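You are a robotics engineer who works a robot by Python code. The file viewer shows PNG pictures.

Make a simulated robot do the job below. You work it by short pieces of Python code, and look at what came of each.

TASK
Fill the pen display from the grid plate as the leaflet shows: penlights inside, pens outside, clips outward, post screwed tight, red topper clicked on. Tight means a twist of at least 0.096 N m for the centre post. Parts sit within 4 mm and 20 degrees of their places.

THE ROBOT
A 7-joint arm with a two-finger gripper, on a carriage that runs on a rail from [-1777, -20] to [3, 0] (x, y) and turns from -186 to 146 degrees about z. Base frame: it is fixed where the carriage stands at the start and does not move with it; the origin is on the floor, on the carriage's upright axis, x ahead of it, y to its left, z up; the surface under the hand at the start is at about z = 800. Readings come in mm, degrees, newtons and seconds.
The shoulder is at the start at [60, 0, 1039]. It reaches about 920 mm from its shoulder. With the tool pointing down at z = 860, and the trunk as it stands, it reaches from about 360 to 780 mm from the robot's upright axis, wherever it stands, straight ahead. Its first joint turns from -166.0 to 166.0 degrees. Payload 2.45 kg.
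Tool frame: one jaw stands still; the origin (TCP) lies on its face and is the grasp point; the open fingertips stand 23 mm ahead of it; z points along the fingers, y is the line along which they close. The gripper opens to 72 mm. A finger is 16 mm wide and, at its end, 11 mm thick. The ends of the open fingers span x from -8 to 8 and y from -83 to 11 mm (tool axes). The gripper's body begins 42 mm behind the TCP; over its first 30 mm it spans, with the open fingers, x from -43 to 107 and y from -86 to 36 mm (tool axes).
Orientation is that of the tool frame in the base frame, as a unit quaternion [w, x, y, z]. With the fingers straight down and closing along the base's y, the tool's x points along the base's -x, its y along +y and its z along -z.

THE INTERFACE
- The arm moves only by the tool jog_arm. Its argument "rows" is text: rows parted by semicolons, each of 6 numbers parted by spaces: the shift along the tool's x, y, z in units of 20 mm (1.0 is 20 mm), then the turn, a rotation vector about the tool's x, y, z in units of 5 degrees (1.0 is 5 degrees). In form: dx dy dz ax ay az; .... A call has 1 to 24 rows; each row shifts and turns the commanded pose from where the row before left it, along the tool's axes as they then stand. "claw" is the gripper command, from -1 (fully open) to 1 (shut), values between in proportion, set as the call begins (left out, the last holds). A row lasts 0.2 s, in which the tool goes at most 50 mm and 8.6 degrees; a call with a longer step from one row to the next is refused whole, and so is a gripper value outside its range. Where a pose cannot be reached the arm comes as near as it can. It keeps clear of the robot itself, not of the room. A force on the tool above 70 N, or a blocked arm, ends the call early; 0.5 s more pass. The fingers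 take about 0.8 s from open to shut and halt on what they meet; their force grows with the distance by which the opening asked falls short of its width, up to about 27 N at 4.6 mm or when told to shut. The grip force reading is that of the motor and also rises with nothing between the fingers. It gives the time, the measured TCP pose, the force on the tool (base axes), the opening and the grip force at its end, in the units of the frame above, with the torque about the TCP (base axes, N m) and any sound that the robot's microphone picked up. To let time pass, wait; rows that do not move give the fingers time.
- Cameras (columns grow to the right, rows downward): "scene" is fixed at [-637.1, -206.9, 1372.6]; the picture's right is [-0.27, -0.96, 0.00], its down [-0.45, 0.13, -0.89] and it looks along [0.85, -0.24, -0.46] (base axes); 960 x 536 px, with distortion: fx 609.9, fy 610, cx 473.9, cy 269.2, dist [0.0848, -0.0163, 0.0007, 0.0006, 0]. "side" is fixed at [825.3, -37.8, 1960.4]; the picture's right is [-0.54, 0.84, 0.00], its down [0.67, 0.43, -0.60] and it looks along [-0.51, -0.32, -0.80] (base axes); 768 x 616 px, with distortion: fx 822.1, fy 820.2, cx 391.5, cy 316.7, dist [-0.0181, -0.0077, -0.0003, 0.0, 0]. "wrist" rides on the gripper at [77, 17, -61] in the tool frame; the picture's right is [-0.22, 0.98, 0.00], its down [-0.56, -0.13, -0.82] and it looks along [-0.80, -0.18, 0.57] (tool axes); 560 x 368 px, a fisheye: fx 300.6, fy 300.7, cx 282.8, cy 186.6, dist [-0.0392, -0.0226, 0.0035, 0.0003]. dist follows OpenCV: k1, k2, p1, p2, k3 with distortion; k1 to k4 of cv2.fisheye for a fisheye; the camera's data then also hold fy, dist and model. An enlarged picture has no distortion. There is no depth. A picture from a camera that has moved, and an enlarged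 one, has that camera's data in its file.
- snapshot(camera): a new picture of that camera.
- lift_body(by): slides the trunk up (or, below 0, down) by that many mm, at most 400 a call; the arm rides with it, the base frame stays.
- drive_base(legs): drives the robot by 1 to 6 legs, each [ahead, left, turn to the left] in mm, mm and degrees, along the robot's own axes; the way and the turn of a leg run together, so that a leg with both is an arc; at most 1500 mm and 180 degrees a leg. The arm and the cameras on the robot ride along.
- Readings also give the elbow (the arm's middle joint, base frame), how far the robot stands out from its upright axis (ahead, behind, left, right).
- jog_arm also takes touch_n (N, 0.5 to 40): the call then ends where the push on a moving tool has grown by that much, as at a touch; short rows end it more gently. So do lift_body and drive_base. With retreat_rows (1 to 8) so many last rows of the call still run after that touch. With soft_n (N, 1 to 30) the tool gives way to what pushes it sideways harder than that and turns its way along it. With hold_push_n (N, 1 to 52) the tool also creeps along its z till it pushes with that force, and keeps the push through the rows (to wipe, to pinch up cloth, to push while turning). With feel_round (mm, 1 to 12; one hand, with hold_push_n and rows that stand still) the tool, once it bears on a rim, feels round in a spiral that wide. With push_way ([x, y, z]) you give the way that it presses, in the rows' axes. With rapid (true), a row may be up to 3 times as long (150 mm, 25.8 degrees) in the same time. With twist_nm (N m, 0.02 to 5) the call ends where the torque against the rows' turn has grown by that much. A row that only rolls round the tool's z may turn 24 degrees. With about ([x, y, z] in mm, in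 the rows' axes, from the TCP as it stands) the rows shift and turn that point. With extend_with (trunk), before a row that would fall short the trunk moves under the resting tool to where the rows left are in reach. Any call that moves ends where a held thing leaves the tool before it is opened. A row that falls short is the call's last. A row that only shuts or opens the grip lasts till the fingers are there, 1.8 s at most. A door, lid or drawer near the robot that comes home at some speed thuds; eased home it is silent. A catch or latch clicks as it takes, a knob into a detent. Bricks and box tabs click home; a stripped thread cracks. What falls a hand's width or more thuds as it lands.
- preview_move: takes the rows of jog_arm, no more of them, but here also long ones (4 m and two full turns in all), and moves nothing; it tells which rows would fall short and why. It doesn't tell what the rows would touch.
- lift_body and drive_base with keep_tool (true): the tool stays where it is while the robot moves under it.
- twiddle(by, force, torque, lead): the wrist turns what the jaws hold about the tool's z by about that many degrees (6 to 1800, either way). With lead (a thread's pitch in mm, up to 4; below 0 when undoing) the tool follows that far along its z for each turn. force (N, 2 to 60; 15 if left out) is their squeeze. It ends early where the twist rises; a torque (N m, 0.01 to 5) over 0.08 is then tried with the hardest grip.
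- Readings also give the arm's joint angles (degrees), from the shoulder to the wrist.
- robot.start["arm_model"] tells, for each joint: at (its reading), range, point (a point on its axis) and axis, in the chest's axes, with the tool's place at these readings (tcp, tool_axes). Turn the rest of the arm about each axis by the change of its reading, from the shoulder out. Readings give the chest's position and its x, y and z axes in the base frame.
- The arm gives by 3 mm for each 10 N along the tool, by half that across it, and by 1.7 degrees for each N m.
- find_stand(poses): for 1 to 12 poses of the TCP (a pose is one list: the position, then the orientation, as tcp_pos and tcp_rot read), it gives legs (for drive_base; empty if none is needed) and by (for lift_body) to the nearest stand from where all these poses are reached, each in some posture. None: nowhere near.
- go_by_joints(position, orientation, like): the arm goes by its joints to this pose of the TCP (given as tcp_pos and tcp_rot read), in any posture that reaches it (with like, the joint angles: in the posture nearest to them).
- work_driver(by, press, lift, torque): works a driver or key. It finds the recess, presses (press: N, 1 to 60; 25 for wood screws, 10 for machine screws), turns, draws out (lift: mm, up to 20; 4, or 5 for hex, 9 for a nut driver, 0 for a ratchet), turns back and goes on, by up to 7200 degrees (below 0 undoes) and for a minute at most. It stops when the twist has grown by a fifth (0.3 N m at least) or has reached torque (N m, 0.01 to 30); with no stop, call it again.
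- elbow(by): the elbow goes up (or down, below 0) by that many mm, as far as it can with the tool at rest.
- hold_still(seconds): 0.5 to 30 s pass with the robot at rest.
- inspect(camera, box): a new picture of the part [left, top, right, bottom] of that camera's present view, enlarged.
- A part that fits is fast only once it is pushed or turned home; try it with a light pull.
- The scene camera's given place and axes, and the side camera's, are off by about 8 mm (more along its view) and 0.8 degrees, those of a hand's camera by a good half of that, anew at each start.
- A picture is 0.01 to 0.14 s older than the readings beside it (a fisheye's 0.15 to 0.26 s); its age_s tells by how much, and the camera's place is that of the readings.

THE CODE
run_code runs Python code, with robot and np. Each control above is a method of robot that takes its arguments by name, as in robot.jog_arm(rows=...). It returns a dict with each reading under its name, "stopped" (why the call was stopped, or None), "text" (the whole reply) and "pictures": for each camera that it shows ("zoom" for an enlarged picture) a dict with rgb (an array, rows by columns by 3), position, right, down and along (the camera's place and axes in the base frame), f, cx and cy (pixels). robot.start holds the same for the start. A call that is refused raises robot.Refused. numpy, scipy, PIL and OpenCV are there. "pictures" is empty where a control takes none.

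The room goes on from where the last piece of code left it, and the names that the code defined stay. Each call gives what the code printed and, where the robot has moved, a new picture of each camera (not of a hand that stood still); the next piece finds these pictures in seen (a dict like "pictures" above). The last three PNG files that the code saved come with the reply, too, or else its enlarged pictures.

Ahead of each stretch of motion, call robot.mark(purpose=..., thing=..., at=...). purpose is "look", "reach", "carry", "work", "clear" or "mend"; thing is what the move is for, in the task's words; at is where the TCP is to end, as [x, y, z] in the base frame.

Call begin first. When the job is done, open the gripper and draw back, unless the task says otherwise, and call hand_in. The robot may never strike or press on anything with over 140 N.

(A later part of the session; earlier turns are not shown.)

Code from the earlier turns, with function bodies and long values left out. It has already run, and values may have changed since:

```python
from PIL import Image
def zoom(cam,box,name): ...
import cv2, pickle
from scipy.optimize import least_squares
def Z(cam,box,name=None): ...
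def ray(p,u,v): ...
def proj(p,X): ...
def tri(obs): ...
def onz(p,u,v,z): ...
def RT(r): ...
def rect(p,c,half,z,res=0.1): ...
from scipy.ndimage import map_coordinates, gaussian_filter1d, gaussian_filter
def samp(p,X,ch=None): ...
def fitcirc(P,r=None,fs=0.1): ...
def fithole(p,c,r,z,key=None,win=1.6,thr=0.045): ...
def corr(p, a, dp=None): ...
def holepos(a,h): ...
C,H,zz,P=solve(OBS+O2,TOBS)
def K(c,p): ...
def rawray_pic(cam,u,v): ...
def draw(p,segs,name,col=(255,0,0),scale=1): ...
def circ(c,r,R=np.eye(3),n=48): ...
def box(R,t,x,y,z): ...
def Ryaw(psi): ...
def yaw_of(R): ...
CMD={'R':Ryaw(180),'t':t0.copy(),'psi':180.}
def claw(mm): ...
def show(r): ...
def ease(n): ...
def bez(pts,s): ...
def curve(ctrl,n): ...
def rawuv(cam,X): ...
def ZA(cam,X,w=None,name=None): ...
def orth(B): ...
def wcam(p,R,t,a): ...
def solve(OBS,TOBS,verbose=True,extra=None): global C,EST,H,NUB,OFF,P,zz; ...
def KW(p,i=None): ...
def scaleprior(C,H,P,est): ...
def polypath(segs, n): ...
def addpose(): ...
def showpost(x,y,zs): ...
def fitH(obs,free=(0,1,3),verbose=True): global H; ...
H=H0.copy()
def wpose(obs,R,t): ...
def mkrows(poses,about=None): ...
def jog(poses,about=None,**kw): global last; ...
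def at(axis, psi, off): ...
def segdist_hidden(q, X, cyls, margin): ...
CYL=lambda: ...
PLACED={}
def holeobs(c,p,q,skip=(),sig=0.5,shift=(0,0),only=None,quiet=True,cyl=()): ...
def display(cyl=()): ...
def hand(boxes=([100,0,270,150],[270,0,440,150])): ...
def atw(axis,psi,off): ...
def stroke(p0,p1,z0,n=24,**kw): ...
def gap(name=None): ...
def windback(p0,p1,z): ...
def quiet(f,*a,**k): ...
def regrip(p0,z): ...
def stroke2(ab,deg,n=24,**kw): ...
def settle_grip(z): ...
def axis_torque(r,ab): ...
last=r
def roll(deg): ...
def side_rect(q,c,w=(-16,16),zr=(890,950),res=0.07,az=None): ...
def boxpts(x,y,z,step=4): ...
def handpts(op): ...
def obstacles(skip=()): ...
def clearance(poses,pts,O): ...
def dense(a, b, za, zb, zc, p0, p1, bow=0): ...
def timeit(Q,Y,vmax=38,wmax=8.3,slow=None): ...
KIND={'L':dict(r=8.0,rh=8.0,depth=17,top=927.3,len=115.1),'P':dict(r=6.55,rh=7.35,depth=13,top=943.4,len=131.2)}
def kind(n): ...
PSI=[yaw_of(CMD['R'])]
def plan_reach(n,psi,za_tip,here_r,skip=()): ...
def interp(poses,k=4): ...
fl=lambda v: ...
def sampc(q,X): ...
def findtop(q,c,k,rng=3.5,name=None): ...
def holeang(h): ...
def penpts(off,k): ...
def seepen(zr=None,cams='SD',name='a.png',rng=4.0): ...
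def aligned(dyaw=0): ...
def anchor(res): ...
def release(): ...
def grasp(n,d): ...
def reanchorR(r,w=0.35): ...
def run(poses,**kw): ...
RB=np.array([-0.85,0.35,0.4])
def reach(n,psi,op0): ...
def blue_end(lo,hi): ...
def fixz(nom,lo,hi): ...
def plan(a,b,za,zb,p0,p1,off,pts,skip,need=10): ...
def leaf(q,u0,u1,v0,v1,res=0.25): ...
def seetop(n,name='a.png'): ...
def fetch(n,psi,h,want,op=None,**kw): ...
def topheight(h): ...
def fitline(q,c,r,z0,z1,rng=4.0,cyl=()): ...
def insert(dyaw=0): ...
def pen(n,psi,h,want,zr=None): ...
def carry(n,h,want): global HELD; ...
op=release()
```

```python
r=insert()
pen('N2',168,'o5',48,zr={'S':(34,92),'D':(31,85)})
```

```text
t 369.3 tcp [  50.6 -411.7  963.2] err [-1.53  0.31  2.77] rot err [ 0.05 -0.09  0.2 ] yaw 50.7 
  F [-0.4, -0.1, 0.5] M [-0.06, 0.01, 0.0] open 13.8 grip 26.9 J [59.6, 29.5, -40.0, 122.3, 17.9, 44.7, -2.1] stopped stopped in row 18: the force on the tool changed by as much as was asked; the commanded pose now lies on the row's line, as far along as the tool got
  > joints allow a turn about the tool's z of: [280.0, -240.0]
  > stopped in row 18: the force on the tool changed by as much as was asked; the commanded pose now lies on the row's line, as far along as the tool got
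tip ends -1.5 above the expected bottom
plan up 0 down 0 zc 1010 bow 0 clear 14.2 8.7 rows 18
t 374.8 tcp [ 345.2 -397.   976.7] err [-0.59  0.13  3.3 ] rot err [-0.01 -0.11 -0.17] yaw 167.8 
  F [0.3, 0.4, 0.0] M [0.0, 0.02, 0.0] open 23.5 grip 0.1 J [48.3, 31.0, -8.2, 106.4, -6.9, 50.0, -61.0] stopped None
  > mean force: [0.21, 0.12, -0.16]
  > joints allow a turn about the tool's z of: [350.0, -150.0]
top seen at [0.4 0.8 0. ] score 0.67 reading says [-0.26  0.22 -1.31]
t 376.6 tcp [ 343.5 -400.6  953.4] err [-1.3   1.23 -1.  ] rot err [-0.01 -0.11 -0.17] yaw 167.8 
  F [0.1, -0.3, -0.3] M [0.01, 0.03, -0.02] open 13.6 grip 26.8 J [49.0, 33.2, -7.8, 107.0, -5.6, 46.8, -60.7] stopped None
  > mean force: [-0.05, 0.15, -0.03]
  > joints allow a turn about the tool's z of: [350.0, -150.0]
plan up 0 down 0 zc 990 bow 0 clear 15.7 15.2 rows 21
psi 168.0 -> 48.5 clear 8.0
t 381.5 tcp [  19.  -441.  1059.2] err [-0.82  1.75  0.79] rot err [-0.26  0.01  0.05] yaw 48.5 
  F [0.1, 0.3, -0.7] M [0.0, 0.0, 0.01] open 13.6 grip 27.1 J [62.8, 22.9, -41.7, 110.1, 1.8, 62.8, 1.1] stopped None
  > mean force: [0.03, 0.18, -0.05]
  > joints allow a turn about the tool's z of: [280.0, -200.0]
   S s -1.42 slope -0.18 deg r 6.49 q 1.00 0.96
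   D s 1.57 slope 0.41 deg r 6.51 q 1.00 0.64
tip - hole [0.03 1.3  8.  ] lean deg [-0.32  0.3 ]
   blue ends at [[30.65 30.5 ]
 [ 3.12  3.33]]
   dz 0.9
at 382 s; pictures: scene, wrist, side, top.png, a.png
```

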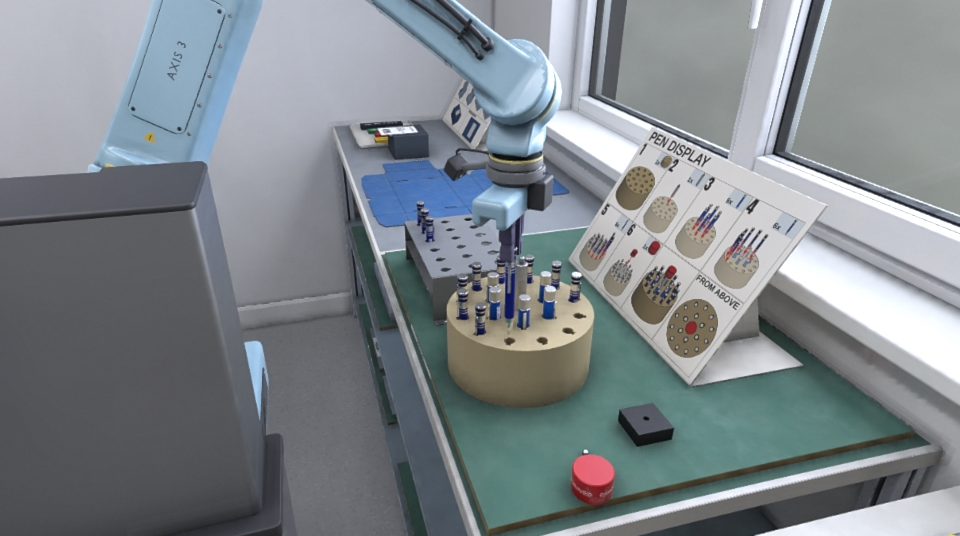

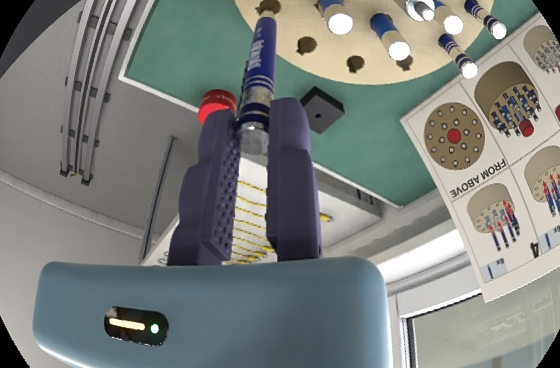

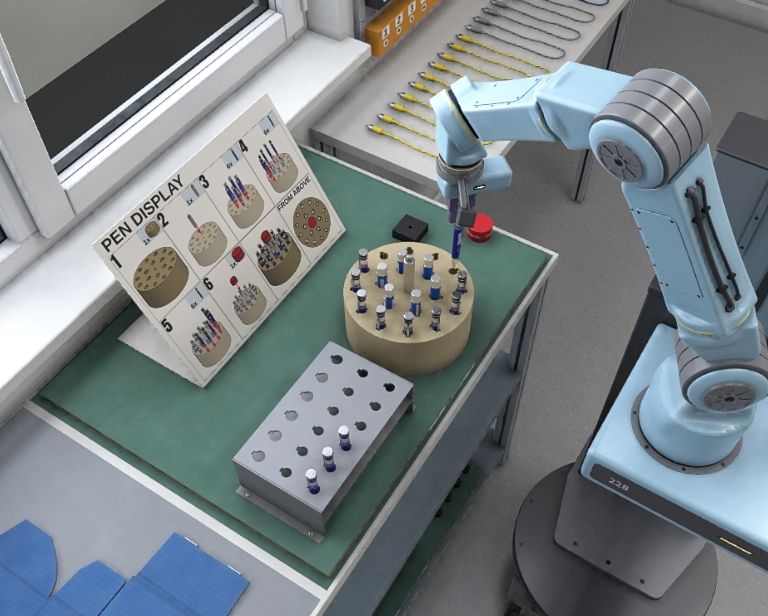

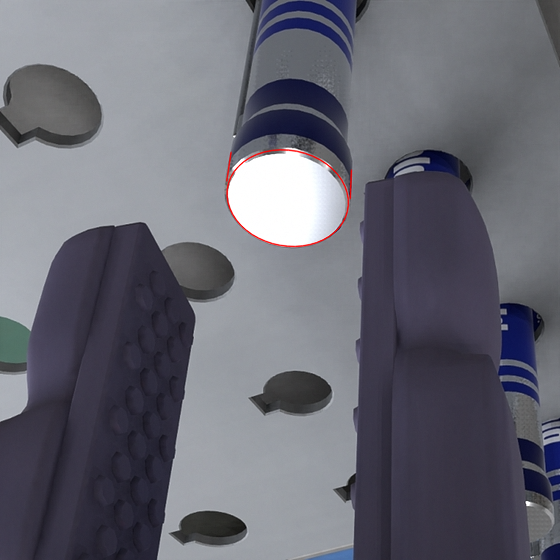

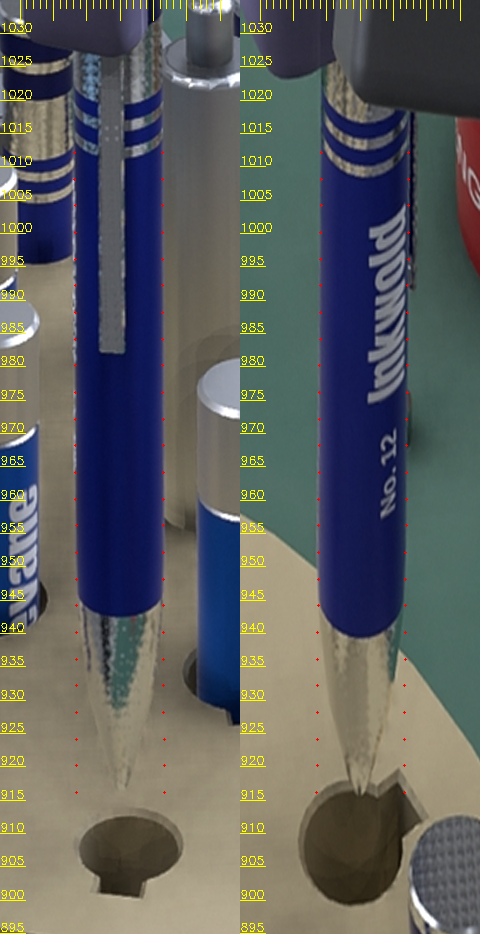

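```python
r=insert()
op=release()
KIND['P']['depth']=13
T,ax=fetch('N3',130,'o6',40,op=op,zr={'S':(34,92),'D':(31,85)},rng=6.0);fixz(29.7,22,37)
```

```text
t 386.6 tcp [  21.2 -443.4  962.5] err [0.62 1.4  2.05] rot err [0.02 0.08 0.05] yaw 48.5 
  F [0.3, 0.0, 1.0] M [-0.05, -0.01, -0.01] open 13.6 grip 27.3 J [67.8, 32.2, -36.0, 115.7, 15.3, 47.8, -2.1] stopped stopped in row 18: the force on the tool changed by as much as was asked; the commanded pose now lies on the row's line, as far along as the tool got
  > joints allow a turn about the tool's z of: [280.0, -230.0]
  > stopped in row 18: the force on the tool changed by as much as was asked; the commanded pose now lies on the row's line, as far along as the tool got
tip ends -0.2 above the expected bottom
plan up 0 down 0 zc 1030 bow 0 clear 14.2 10.0 rows 15
t 391.4 tcp [ 391.8 -399.3  972.1] err [-0.52  1.44 -1.3 ] rot err [-0.16  0.2  -0.16] yaw 129.8 
  F [0.4, -0.2, -0.2] M [-0.01, -0.02, 0.02] open 23.9 grip 0.0 J [40.6, 35.0, -13.7, 99.9, -3.8, 54.1, -23.3] stopped None
  > mean force: [0.04, 0.21, -0.24]
  > joints allow a turn about the tool's z of: [300.0, -190.0]
top seen at [-0.5 -0.7  0. ] score 0.70 reading says [-0.33 -1.09  0.76]
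t 393.1 tcp [ 387.5 -403.3  954.1] err [-1.14  0.53  0.7 ] rot err [0.26 0.01 0.2 ] yaw 130.2 
  F [0.4, -0.1, 0.2] M [0.01, 0.02, -0.01] open 13.1 grip 26.6 J [42.1, 36.8, -12.9, 100.4, -2.4, 51.6, -24.4] stopped None
  > mean force: [-0.17, 0.39, 0.47]
  > joints allow a turn about the tool's z of: [300.0, -190.0]
plan up 0 down 30 zc 980 bow -50 clear 13.4 13.3 rows 18
psi 130.0 -> 40.5 clear 8.0
t 397.4 tcp [   6.7 -487.2 1056.3] err [-1.45  0.32 -1.11] rot err [ 0.11  0.04 -0.12] yaw 40.3 
  F [0.3, -1.0, -0.6] M [0.01, 0.0, 0.0] open 13.1 grip 26.6 J [66.8, 29.8, -41.5, 100.4, 3.7, 68.9, 4.1] stopped None
  > mean force: [-0.02, -0.07, -0.64]
  > joints allow a turn about the tool's z of: [260.0, -220.0]
   S s 0.65 slope 0.50 deg r 6.39 q 0.38 0.81
   D s 0.25 slope 0.45 deg r 6.51 q 1.00 0.53
tip - hole [ 0.13 -0.16  8.  ] lean deg [-1.09 -0.07]
   blue ends at [[28.8  29.05]
 [ 3.08  3.6 ]]
   dz -0.8
at 397 s; pictures: scene, wrist, side, top.png, a.png
```

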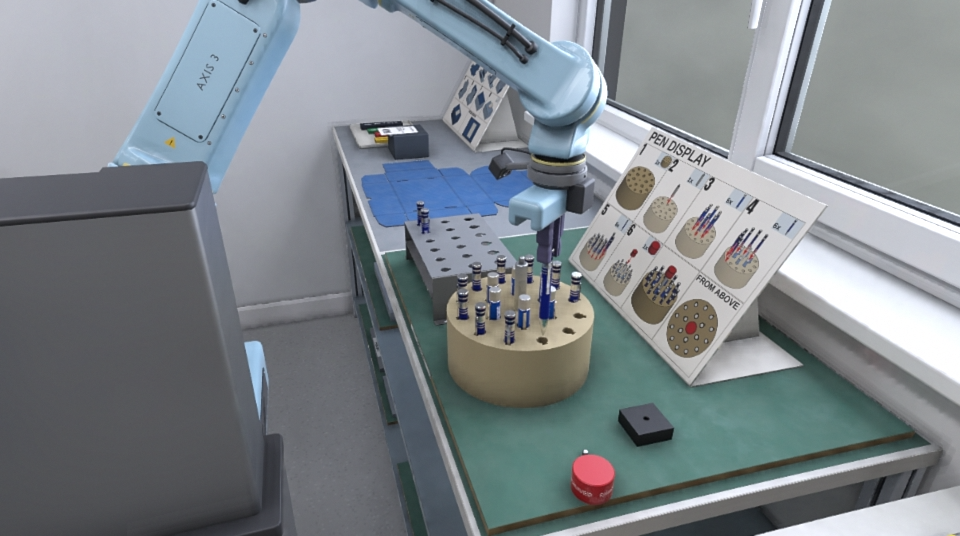

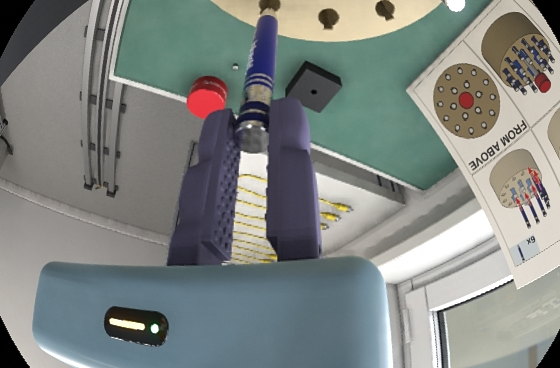

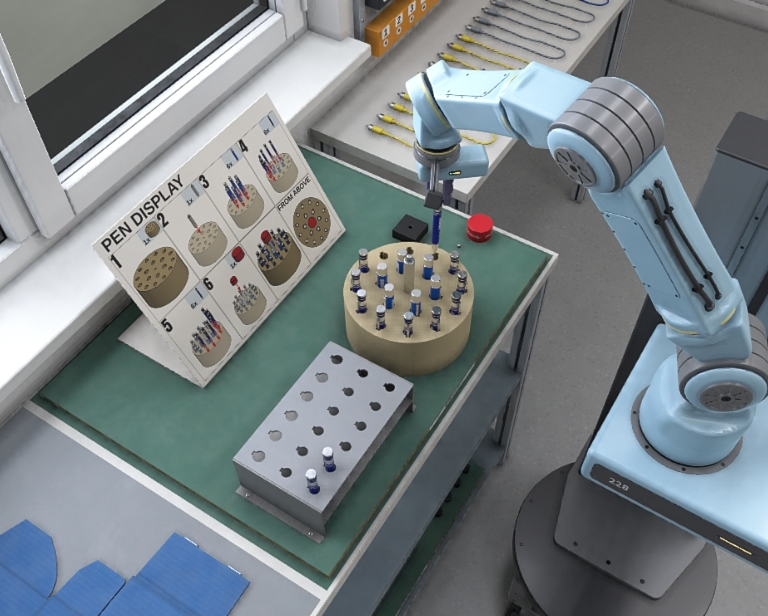

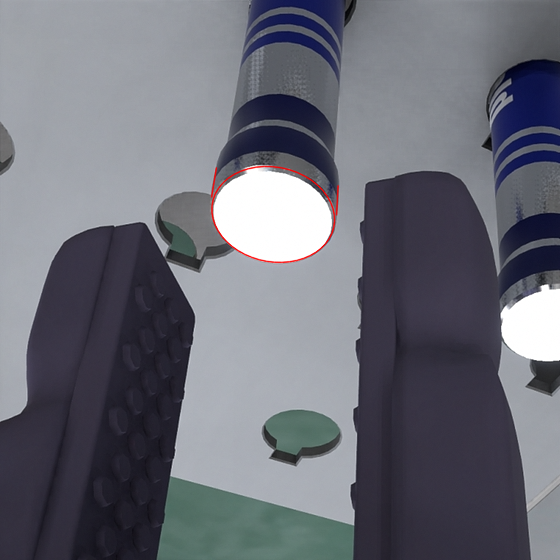

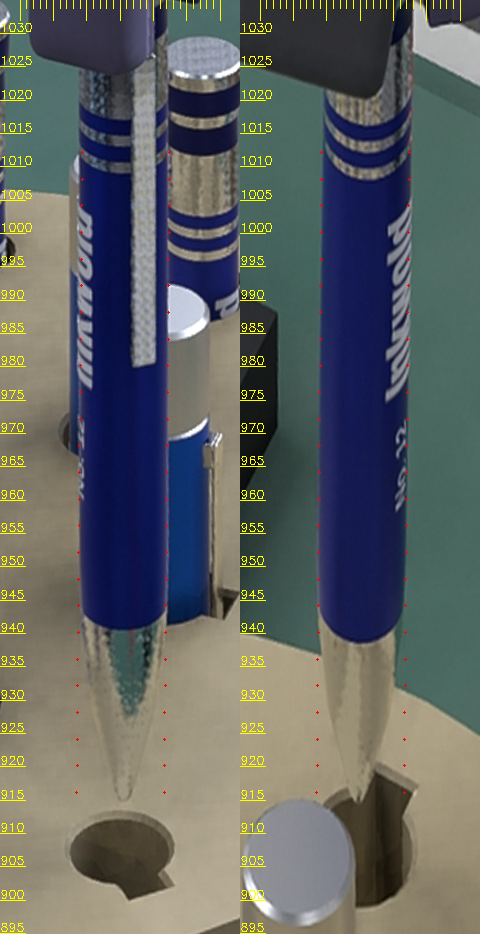

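```python
T,ax=seepen(zr={'S':(31,104),'D':(30,92)},rng=6)
```

```text
S s 0.63 slope 0.33 deg r 6.36 q 0.30 0.71
   D s 0.26 slope 0.52 deg r 6.50 q 0.96 0.43
tip - hole [ 0.08 -0.29  7.23] lean deg [-0.99  0.07]
at 397 s; pictures: a.png
```

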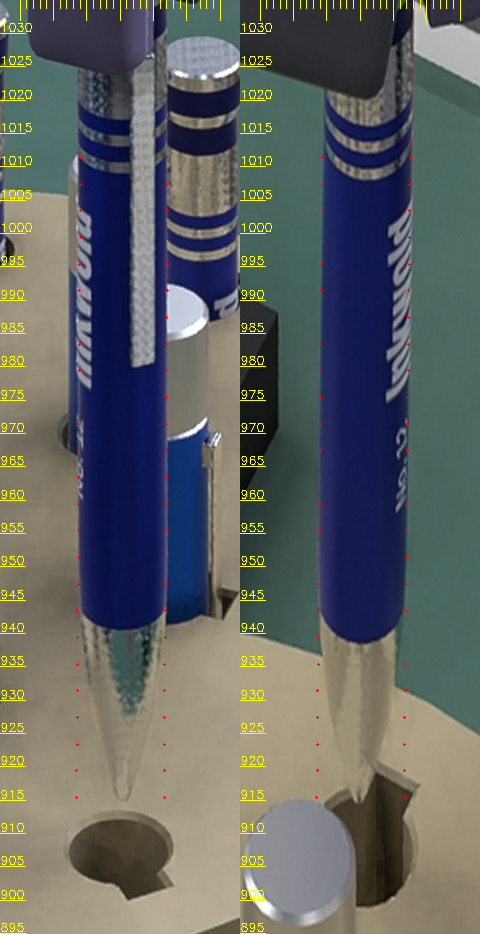

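```python
def tweak(i,ds_tip,slope_deg):
    F=HELD['F'];E=np.array([f['e'] for f in F]);ks=[f['k'] for f in F];ks[i]=np.radians(slope_deg)
    b=np.zeros(2);b[i]=ds_tip
    HELD['T'][:2]+=np.linalg.solve(E,b);sl=np.linalg.solve(E,ks);ax=np.r_[sl,1.];HELD['ax']=ax/np.linalg.norm(ax)
    print('tip - hole',HELD['T']-holepos(H,HELD['h']),'lean',np.degrees(sl))
tweak(0,0.35,0.08)
r=insert()
op=release()
KIND['P']['depth']=14
T,ax=fetch('N4',110,'o7',50,op=op,zr={'S':(32,92),'D':(31,85)},rng=6.0);fixz(29.7,22,37)
```

```text
tip - hole [-0.32 -0.5   7.23] lean [-0.7   0.22]
t 402.5 tcp [   8.5 -488.   961.8] err [-1.71 -0.44  2.37] rot err [ 0.23  0.07 -0.23] yaw 40.2 
  F [-0.3, -0.1, 0.3] M [-0.01, -0.02, -0.01] open 13.1 grip 26.8 J [69.3, 37.5, -37.3, 106.4, 15.1, 54.1, 3.6] stopped stopped in row 18: the force on the tool changed by as much as was asked; the commanded pose now lies on the row's line, as far along as the tool got
  > joints allow a turn about the tool's z of: [260.0, -240.0]
  > stopped in row 18: the force on the tool changed by as much as was asked; the commanded pose now lies on the row's line, as far along as the tool got
tip ends 0.3 above the expected bottom
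plan up 0 down 0 zc 1050 bow 0 clear 12.9 11.4 rows 16
t 407.5 tcp [ 432.5 -403.1  974.5] err [-1.79  0.75  1.1 ] rot err [0.1  0.35 0.04] yaw 110.0 
  F [0.1, 0.0, 1.4] M [0.0, 0.02, 0.0] open 23.7 grip 0.1 J [35.4, 38.9, -18.0, 92.8, -1.5, 59.4, -4.9] stopped None
  > mean force: [-0.12, -0.06, -0.03]
  > joints allow a turn about the tool's z of: [270.0, -210.0]
top seen at [ 0.5 -0.5  0. ] score 0.72 reading says [ 0.94 -0.4  -0.32]
t 409.2 tcp [ 429.8 -405.8  953. ] err [ 0.02 -0.31  0.6 ] rot err [-0.1  -0.35 -0.05] yaw 109.9 
  F [-0.1, -0.5, 0.3] M [0.01, -0.02, -0.01] open 13.5 grip 26.8 J [36.4, 40.3, -17.3, 94.3, 0.7, 55.4, -5.0] stopped None
  > mean force: [-0.03, 0.03, 0.16]
  > joints allow a turn about the tool's z of: [270.0, -210.0]
plan up 0 down 30 zc 980 bow 50 clear 16.7 15.4 rows 19
psi 110.0 -> 50.5 clear 8.0
t 413.7 tcp [  19.8 -529.5 1055.5] err [-1.72  0.86 -0.91] rot err [0.   0.   0.35] yaw 50.8 
  F [0.3, -0.6, -0.1] M [0.0, 0.0, 0.02] open 13.5 grip 27.0 J [69.5, 34.3, -37.7, 91.5, 2.5, 73.2, -4.4] stopped None
  > mean force: [-0.02, -0.02, -0.57]
  > joints allow a turn about the tool's z of: [260.0, -210.0]
   S s -1.24 slope 0.42 deg r 6.53 q 1.00 0.74
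   D s 1.32 slope 0.05 deg r 6.37 q 0.96 0.65
tip - hole [0.38 1.7  8.  ] lean deg [-0.48 -0.23]
   blue ends at [[28.95 29.  ]
 [ 3.06  3.4 ]]
   dz -0.7
at 414 s; pictures: scene, wrist, side, top.png, a.png
```

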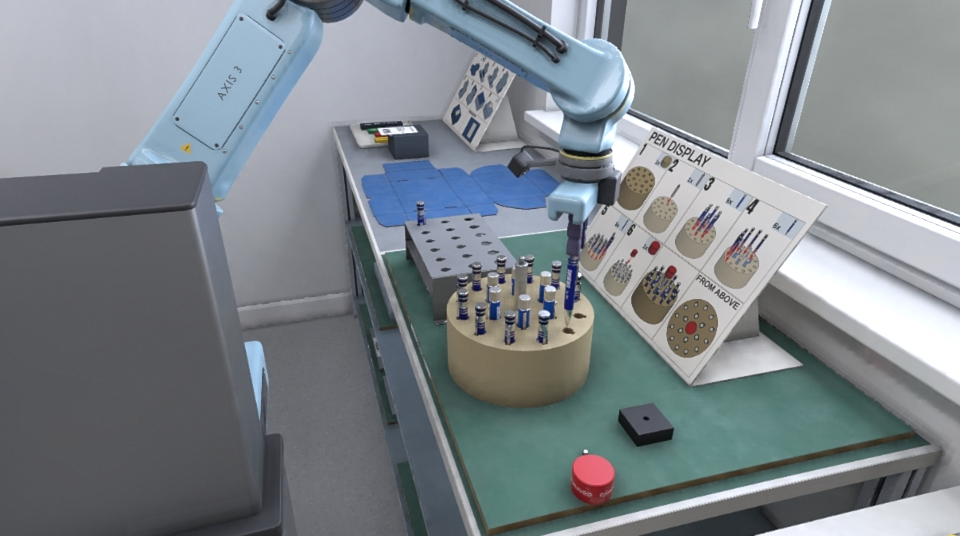

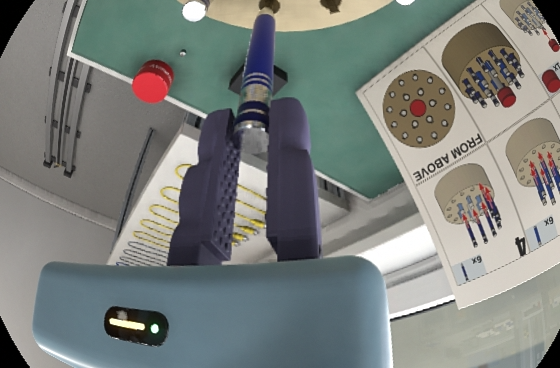

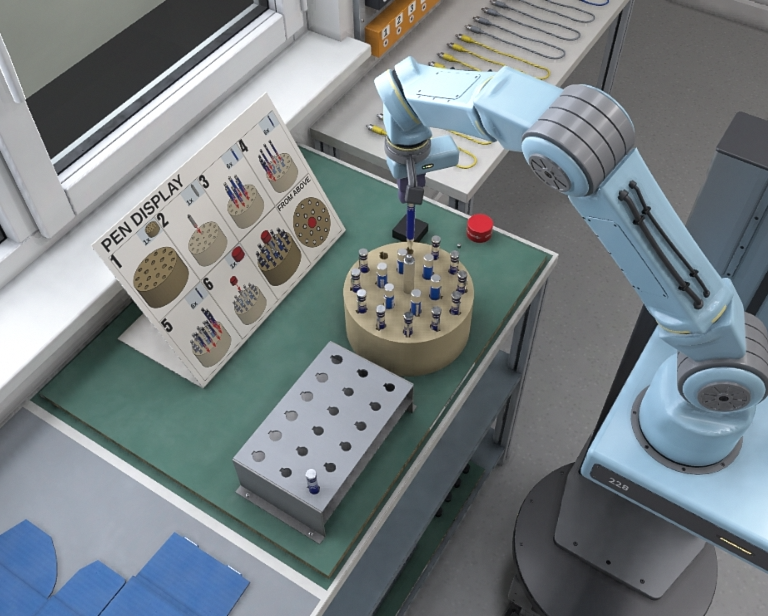

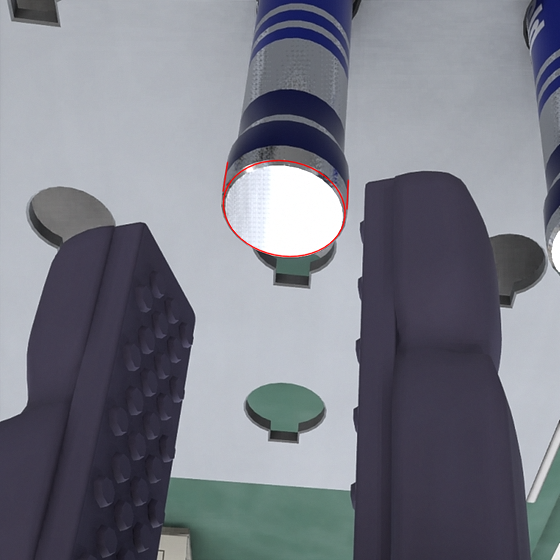

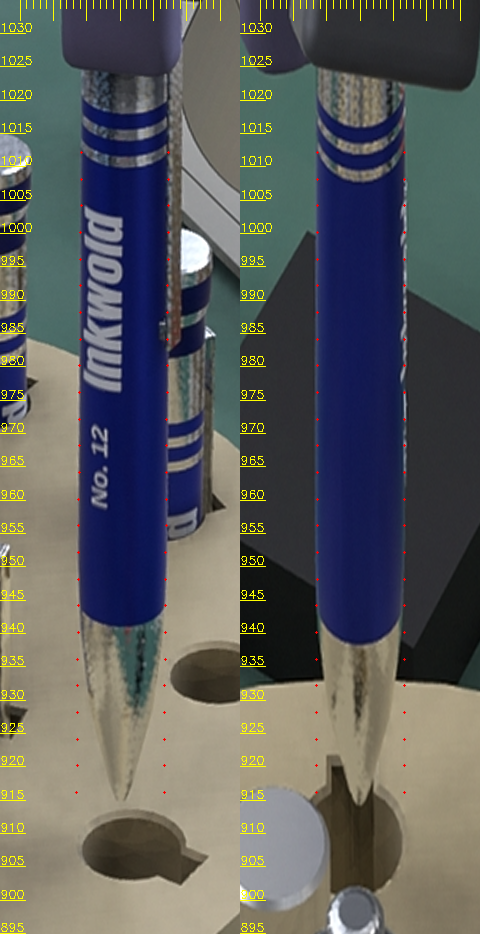

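```python
r=insert()
pen('N5',90,'o8',60,zr={'S':(32,92),'D':(31,85)})
```

```text
t 418.7 tcp [  22.  -531.3  959.2] err [-0.32  0.19  0.71] rot err [-0.27 -0.21  0.36] yaw 50.8 
  F [0.3, -0.8, 1.3] M [0.0, 0.04, 0.01] open 13.5 grip 26.9 J [71.3, 41.1, -34.2, 97.8, 13.3, 58.0, -4.2] stopped stopped in row 18: the force on the tool changed by as much as was asked; the commanded pose now lies on the row's line, as far along as the tool got
  > joints allow a turn about the tool's z of: [260.0, -220.0]
  > stopped in row 18: the force on the tool changed by as much as was asked; the commanded pose now lies on the row's line, as far along as the tool got
tip ends -1.4 above the expected bottom
plan up 0 down 0 zc 1030 bow -50 clear 12.7 9.0 rows 17
t 423.9 tcp [ 473.8 -408.2  975.7] err [-1.12 -0.66  2.3 ] rot err [ 0.    0.   -0.24] yaw 89.8 
  F [-0.1, -0.1, 0.2] M [-0.03, 0.02, 0.05] open 23.5 grip 0.0 J [29.9, 43.6, -24.3, 84.8, 2.0, 65.6, 12.9] stopped None
  > mean force: [0.1, 0.05, -0.19]
  > joints allow a turn about the tool's z of: [240.0, -220.0]
top seen at [0.3 1.6 0. ] score 0.69 reading says [ 0.27  1.01 -0.86]
t 425.7 tcp [ 471.  -405.2  953.4] err [0.88 2.34 1.  ] rot err [-0.08  0.24  0.24] yaw 90.2 
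  F [-1.0, 0.5, 0.0] M [0.04, 0.07, -0.01] open 13.5 grip 27.4 J [30.3, 44.9, -23.6, 86.9, 3.9, 61.7, 12.8] stopped None
  > mean force: [-0.39, -0.04, -0.07]
  > joints allow a turn about the tool's z of: [250.0, -230.0]
plan up 0 down 0 zc 990 bow 0 clear 12.3 11.6 rows 19
psi 90.0 -> 60.5 clear 8.0
t 430.2 tcp [  55.1 -559.8 1055.7] err [ 0.2   1.14 -0.71] rot err [ 0.06 -0.1   0.3 ] yaw 60.8 
  F [-0.2, 0.0, -0.3] M [0.01, -0.02, 0.01] open 13.5 grip 27.5 J [69.0, 37.7, -35.1, 84.6, 1.3, 76.8, -10.5] stopped None
  > mean force: [0.13, 0.22, -0.05]
  > joints allow a turn about the tool's z of: [260.0, -200.0]
   S s -0.41 slope 1.06 deg r 6.58 q 0.74 0.82
   D s 0.23 slope -0.52 deg r 6.54 q 1.00 1.00
tip - hole [0.73 1.38 8.  ] lean deg [-0.49 -0.94]
   blue ends at [[27.85 28.05]
 [ 3.88  3.43]]
   dz -1.7
at 430 s; pictures: scene, wrist, side, top.png, a.png
```

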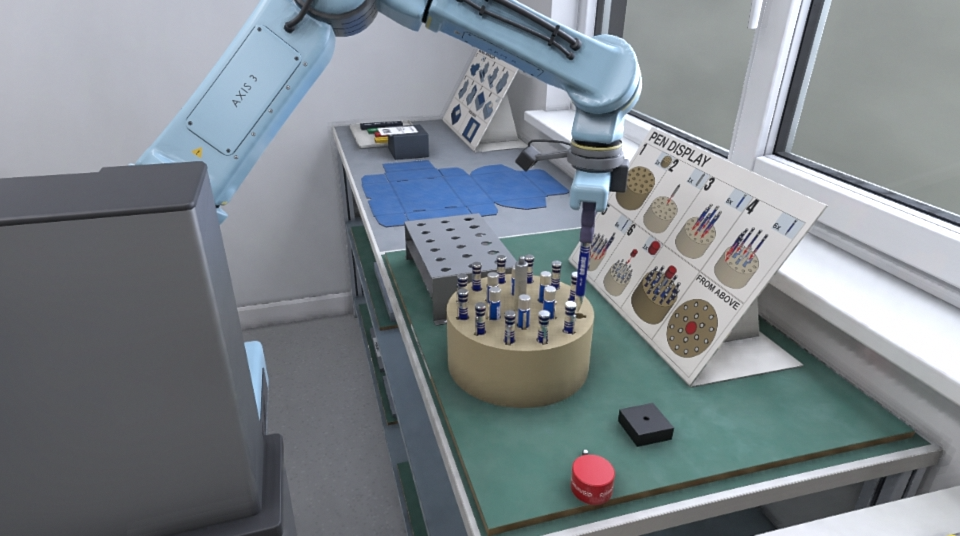

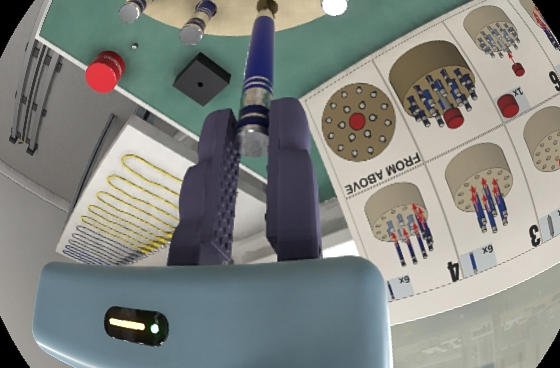

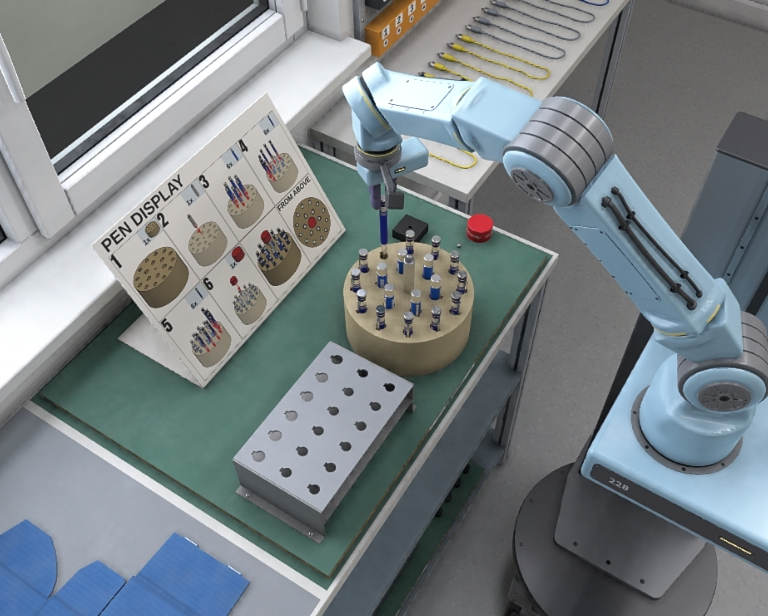

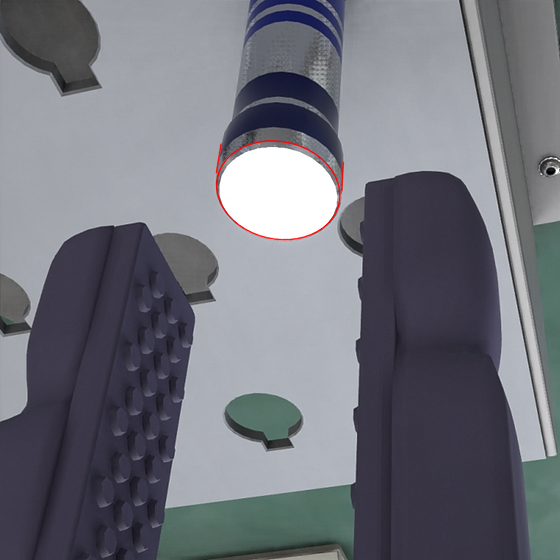

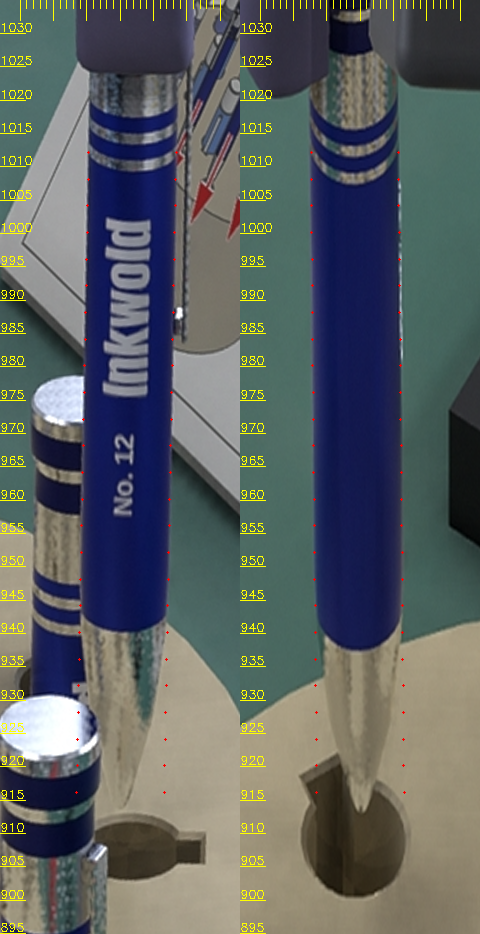

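```python
r=insert()
def redness(q):
    I=q['rgb'].astype(np.float32);return cv2.GaussianBlur((I[...,0]-I[...,1])/(I.sum(2)+30)*255,(0,0),0.8)
def fittopper(c0,qs,r0=22,h0=30,name='a.png',skipang=None):
    # silhouette of an upright cylinder; c0 = centre of its top
    def contour(q,x):
        c=x[:3];r,h=x[3],x[4];az=np.arctan2(q['position'][1]-c[1],q['position'][0]-c[0]);Pn=[];Nn=[]
        for a in az+np.pi+np.radians(np.arange(-70,71,7)):
            n=np.array([np.cos(a),np.sin(a),0]);Pn.append(c+n*(r-0.9));Nn.append(n)
        for a in az+np.radians(np.arange(-70,71,7)):
            n=np.array([np.cos(a),np.sin(a),0]);Pn.append(c+n*(r-0.3)-[0,0,h-0.2]);Nn.append(n)
        tg=np.arccos(r/np.linalg.norm(q['position'][:2]-c[:2]))
        for sg in(-1,1):
            n=np.array([np.cos(az+sg*tg),np.sin(az+sg*tg),0])
            for z in np.linspace(3,h-3,14): Pn.append(c+n*r-[0,0,z]);Nn.append(n)
        return np.array(Pn),np.array(Nn)
    x=np.r_[c0,r0,h0];reds=[redness(q) for q in qs]
    for win in(4,2,1):
        obs=[]
        for q,rd in zip(qs,reds):
            Pn,Nn=contour(q,x);u=np.arange(-win,win,0.05)
            g=np.gradient(gaussian_filter1d(samp(q,Pn[:,None]+u[None,:,None]*Nn[:,None],rd),3,axis=1),axis=1)
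            i=np.argmin(g,1);ok=g.min(1)<-0.8
            a=proj(q,Pn+u[i][:,None]*Nn);nn=proj(q,Pn+Nn)-proj(q,Pn);nn/=np.linalg.norm(nn,axis=1)[:,None]**2
            obs.append((a,nn,ok))
        f=lambda x:np.r_[np.concatenate([((proj(q,contour(q,x)[0])-a)*nn).sum(1)[ok] for q,(a,nn,ok) in zip(qs,obs)]),(x[3]-r0)*0.3,(x[4]-h0)*0.3]
        s=least_squares(f,x,loss='cauchy',f_scale=0.2);x=s.x
    print('topper',x,'n',len(s.fun),'med %.2f'%np.median(abs(s.fun)))
    ims=[draw(q,[circ(x[:3],x[3]-0.9),circ(x[:3]-[0,0,x[4]],x[3])],None)[:538] for q in qs]
    Image.fromarray(np.hstack(ims)).save(name);return x
tp=P['top'].copy()
qs=[K('S',ZA('scene',tp-[0,0,15],w=120)),K('D',ZA('side',tp-[0,0,15],w=64))]
TOP=fittopper(tp,qs)
```

```text
t 434.8 tcp [  55.  -560.3  961.1] err [-0.37 -0.29  2.56] rot err [ 0.16 -0.28  0.2 ] yaw 60.7 
  F [0.1, -0.6, 1.4] M [0.03, -0.07, -0.01] open 13.5 grip 26.4 J [70.2, 43.7, -32.2, 91.6, 11.4, 60.9, -9.4] stopped None
  > joints allow a turn about the tool's z of: [260.0, -210.0]
tip ends -0.7 above the expected bottom
topper [-166.5  -480.72  842.19   24.11   29.76] n 142 med 0.12
at 435 s; pictures: scene, wrist, side, a.png
```

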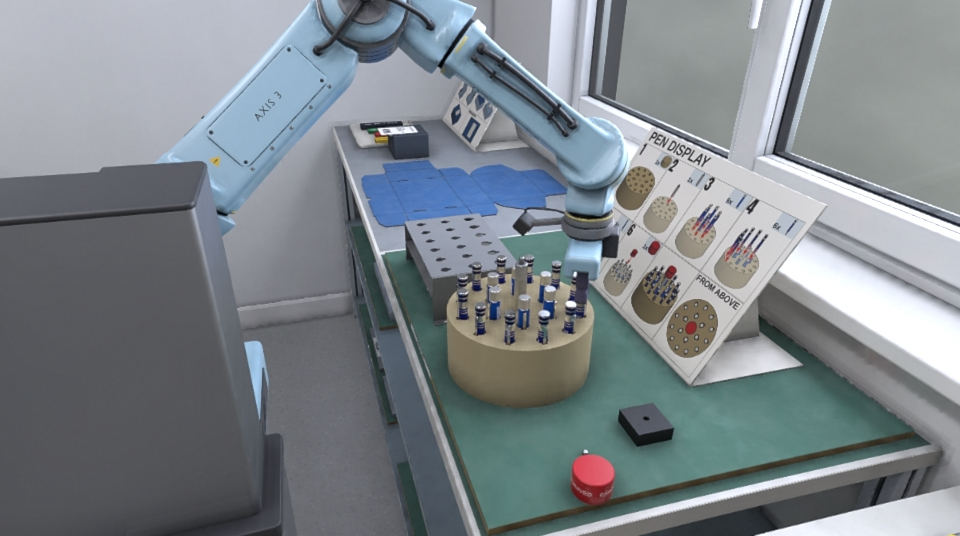

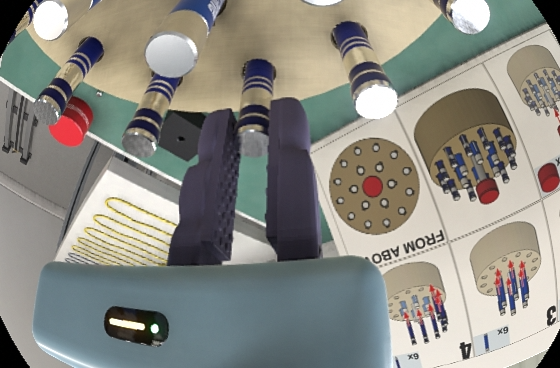

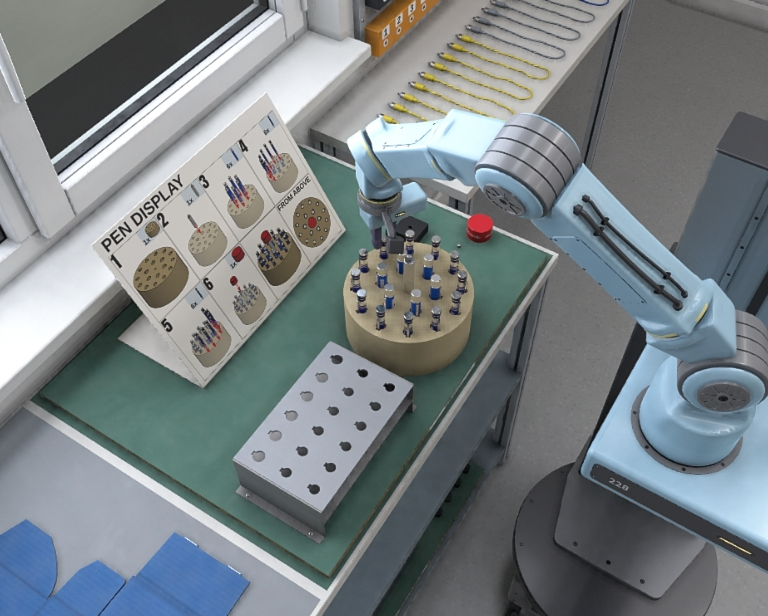

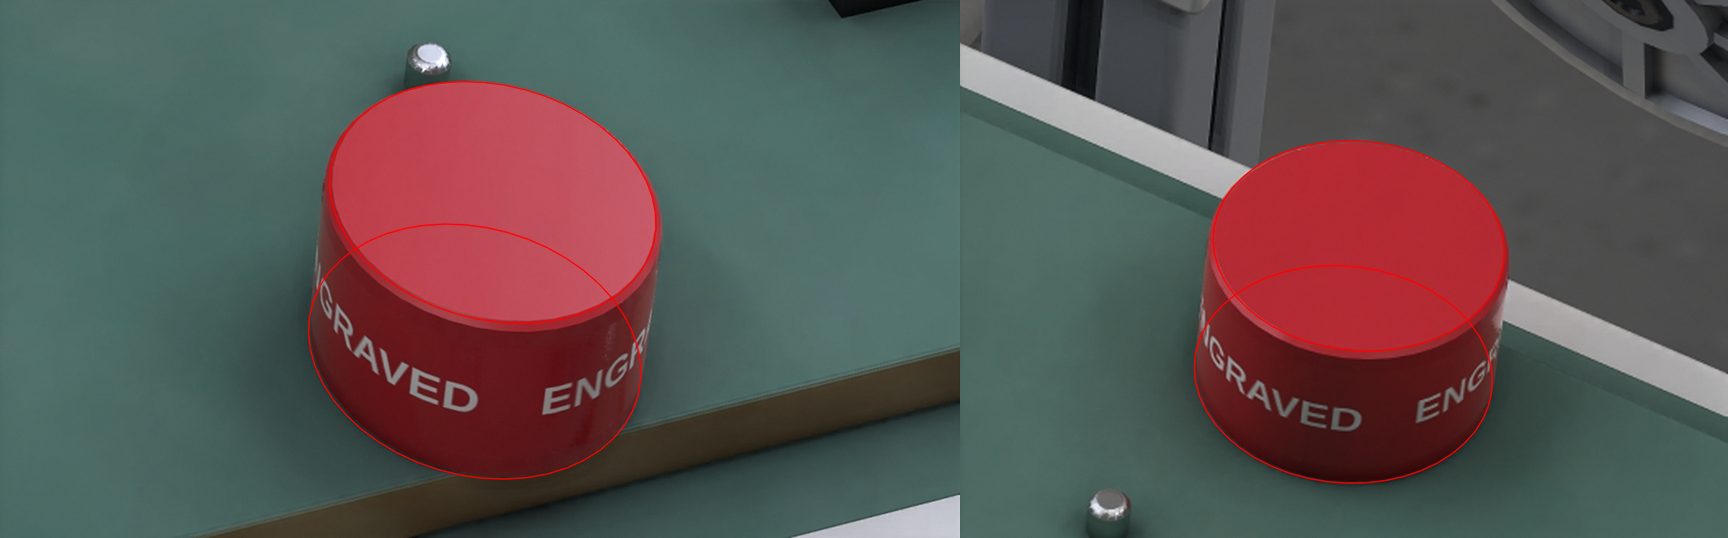

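```python
k=HELD['k'];op=2*k['rh']+9
a=CMD['t']+CMD['R']@np.array([0,-(k['rh']-0.5),0])
pp=[(CMD['R'],CMD['t'])]+[at(a+[0,0,dz],PSI[0],[0,-op/2,0]) for dz in(2,14,30)]
robot.mark(purpose='clear',thing='pen',at=fl(pp[-1][1]))
r=jog(pp,claw=claw(op));PLACED['o8']=953.5
CMD['t']=CMD['t']+0.4*(RT(last)[1]-RB-CMD['t'])
OP=60;off=np.array([0,-OP/2,0.])
a=CMD['t']+CMD['R']@off;b=np.array([TOP[0],TOP[1],TOP[2]+31])
poses=plan(a,b,a[2]+2,b[2]+10,PSI[0],92,off,np.concatenate([handpts(OP),handpts(40)]),(),need=11)
print(robot.preview_move(rows=mkrows(poses))['text'])
robot.mark(purpose='reach',thing='red topper',at=[float(TOP[0]+24),float(TOP[1]),844.])
r=run(poses+[poses[-1]],claw=claw(OP));PSI[0]=92
reanchorR(last);CMD['t'][2]+=0.55*(RT(last)[1][2]-RB[2]-CMD['t'][2])
w=Z('wrist',[110,10,330,190]);q=wcam(w,CMD['R'],CMD['t'],C['W'])
b,sc=findtop(q,TOP[:3],dict(rh=23.9),rng=5,name='top.png');d=b-TOP[:3];print(d,sc,'reading says',-(RT(last)[1]-RB-CMD['t']))
```

```text
t 436.3 tcp [  58.6 -562.2  989.6] err [-1.12  0.28  1.07] rot err [-0.14 -0.21  0.2 ] yaw 60.7 
  F [0.0, 0.3, 0.2] M [-0.02, 0.04, 0.02] open 23.8 grip 0.0 J [69.5, 41.9, -33.1, 89.1, 7.9, 66.6, -9.2] stopped None
  > joints allow a turn about the tool's z of: [260.0, -210.0]
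plan up 0 down 0 zc 991 bow 0 clear 14.3 13.7 rows 11
every row is in reach
t 439.2 tcp [-138.4 -479.3  874.9] err [-1.89  0.37  1.71] rot err [-0.24 -0.09 -0.06] yaw 91.9 
  F [0.1, 1.0, 0.1] M [-0.01, -0.02, -0.02] open 59.8 grip 0.1 J [99.5, 45.3, -18.8, 102.9, 12.8, 41.3, -54.9] stopped None
  > mean force: [0.04, -0.06, -0.33]
  > joints allow a turn about the tool's z of: [320.0, -160.0]
[1.25 0.15 0.  ] 0.5482509 reading says [ 1.04 -0.02 -0.59]
at 439 s; pictures: scene, wrist, side, top.png
```

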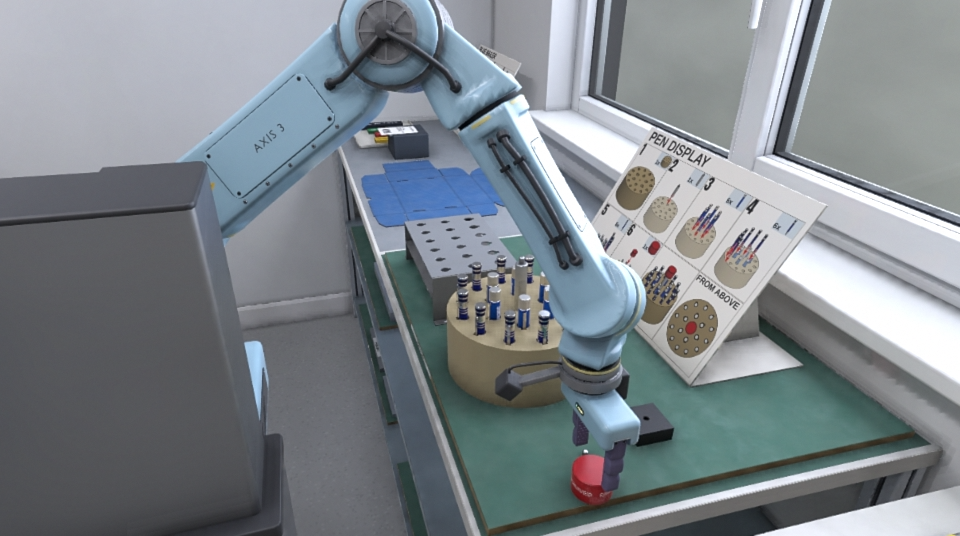

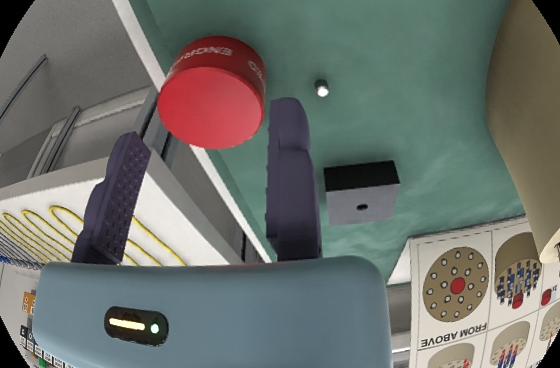

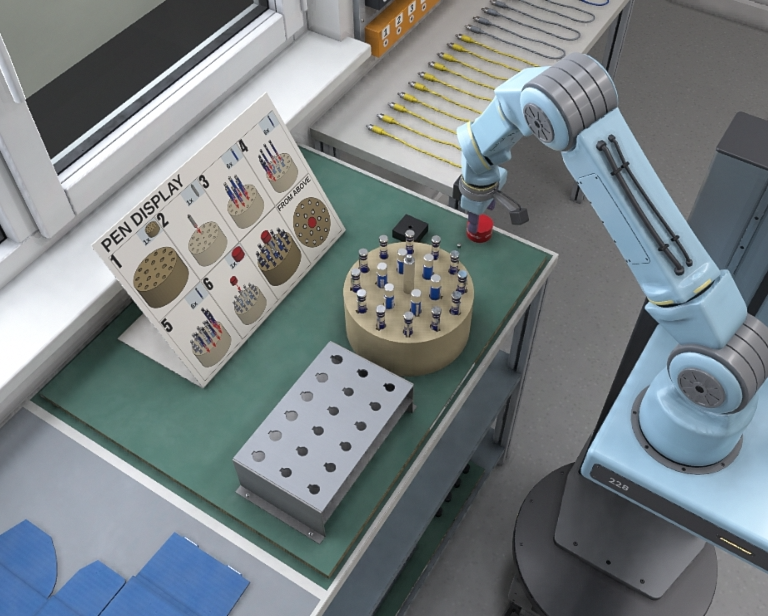

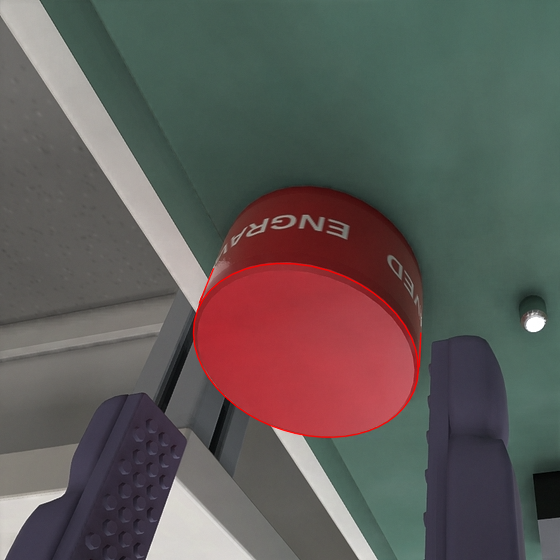

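```python
CMD['t']=CMD['t']-d
xy=TOP[:2];zg=TOP[2]-21+23
g=at([*xy,zg],92,[0,-24.2,0])
quiet(jog,[at([*xy,864],92,[0,-29,0]),at([*xy,852],92,[0,-28,0]),at([*xy,zg+1.5],92,[0,-26,0]),g])
r=jog([g],claw=1)
w=Z('wrist',[110,40,330,220],'a.png')
assert 45<r['opening']<49
goal_c=np.array([H[0],H[1],993.3+7])      # centre of the topper's underside, over the stud
off=np.array([0,-23.6,zg-(TOP[2]-30)])
robot.mark(purpose='carry',thing='red topper',at=fl(at([H[0],H[1],983.2],92,off)[1]))
s=CMD['t'].copy()
r=jog([(CMD['R'],s+[0,0,dz]) for dz in(3,10,20)],touch_n=8)
```

```text
t 441.5 tcp [-141.5 -478.4  844.9] err [0.81 1.47 0.71] rot err [-0.01  0.32 -0.06] yaw 91.9 
  F [-0.2, -0.3, 0.5] M [-0.03, -0.01, -0.01] open 45.7 grip 26.8 J [100.6, 48.6, -17.5, 102.7, 14.8, 37.5, -55.0] stopped None
  > mean force: [0.14, 0.04, 0.09]
  > joints allow a turn about the tool's z of: [320.0, -160.0]
t 442.9 tcp [-141.7 -479.5  865.3] err [0.61 0.37 1.11] rot err [-0.01  0.32 -0.06] yaw 91.9 
  F [0.3, -0.3, 0.2] M [0.0, -0.01, -0.02] open 45.7 grip 26.7 J [99.8, 46.4, -18.6, 102.7, 13.1, 40.1, -54.8] stopped None
  > joints allow a turn about the tool's z of: [320.0, -160.0]
at 443 s; pictures: scene, wrist, side, a.png
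```

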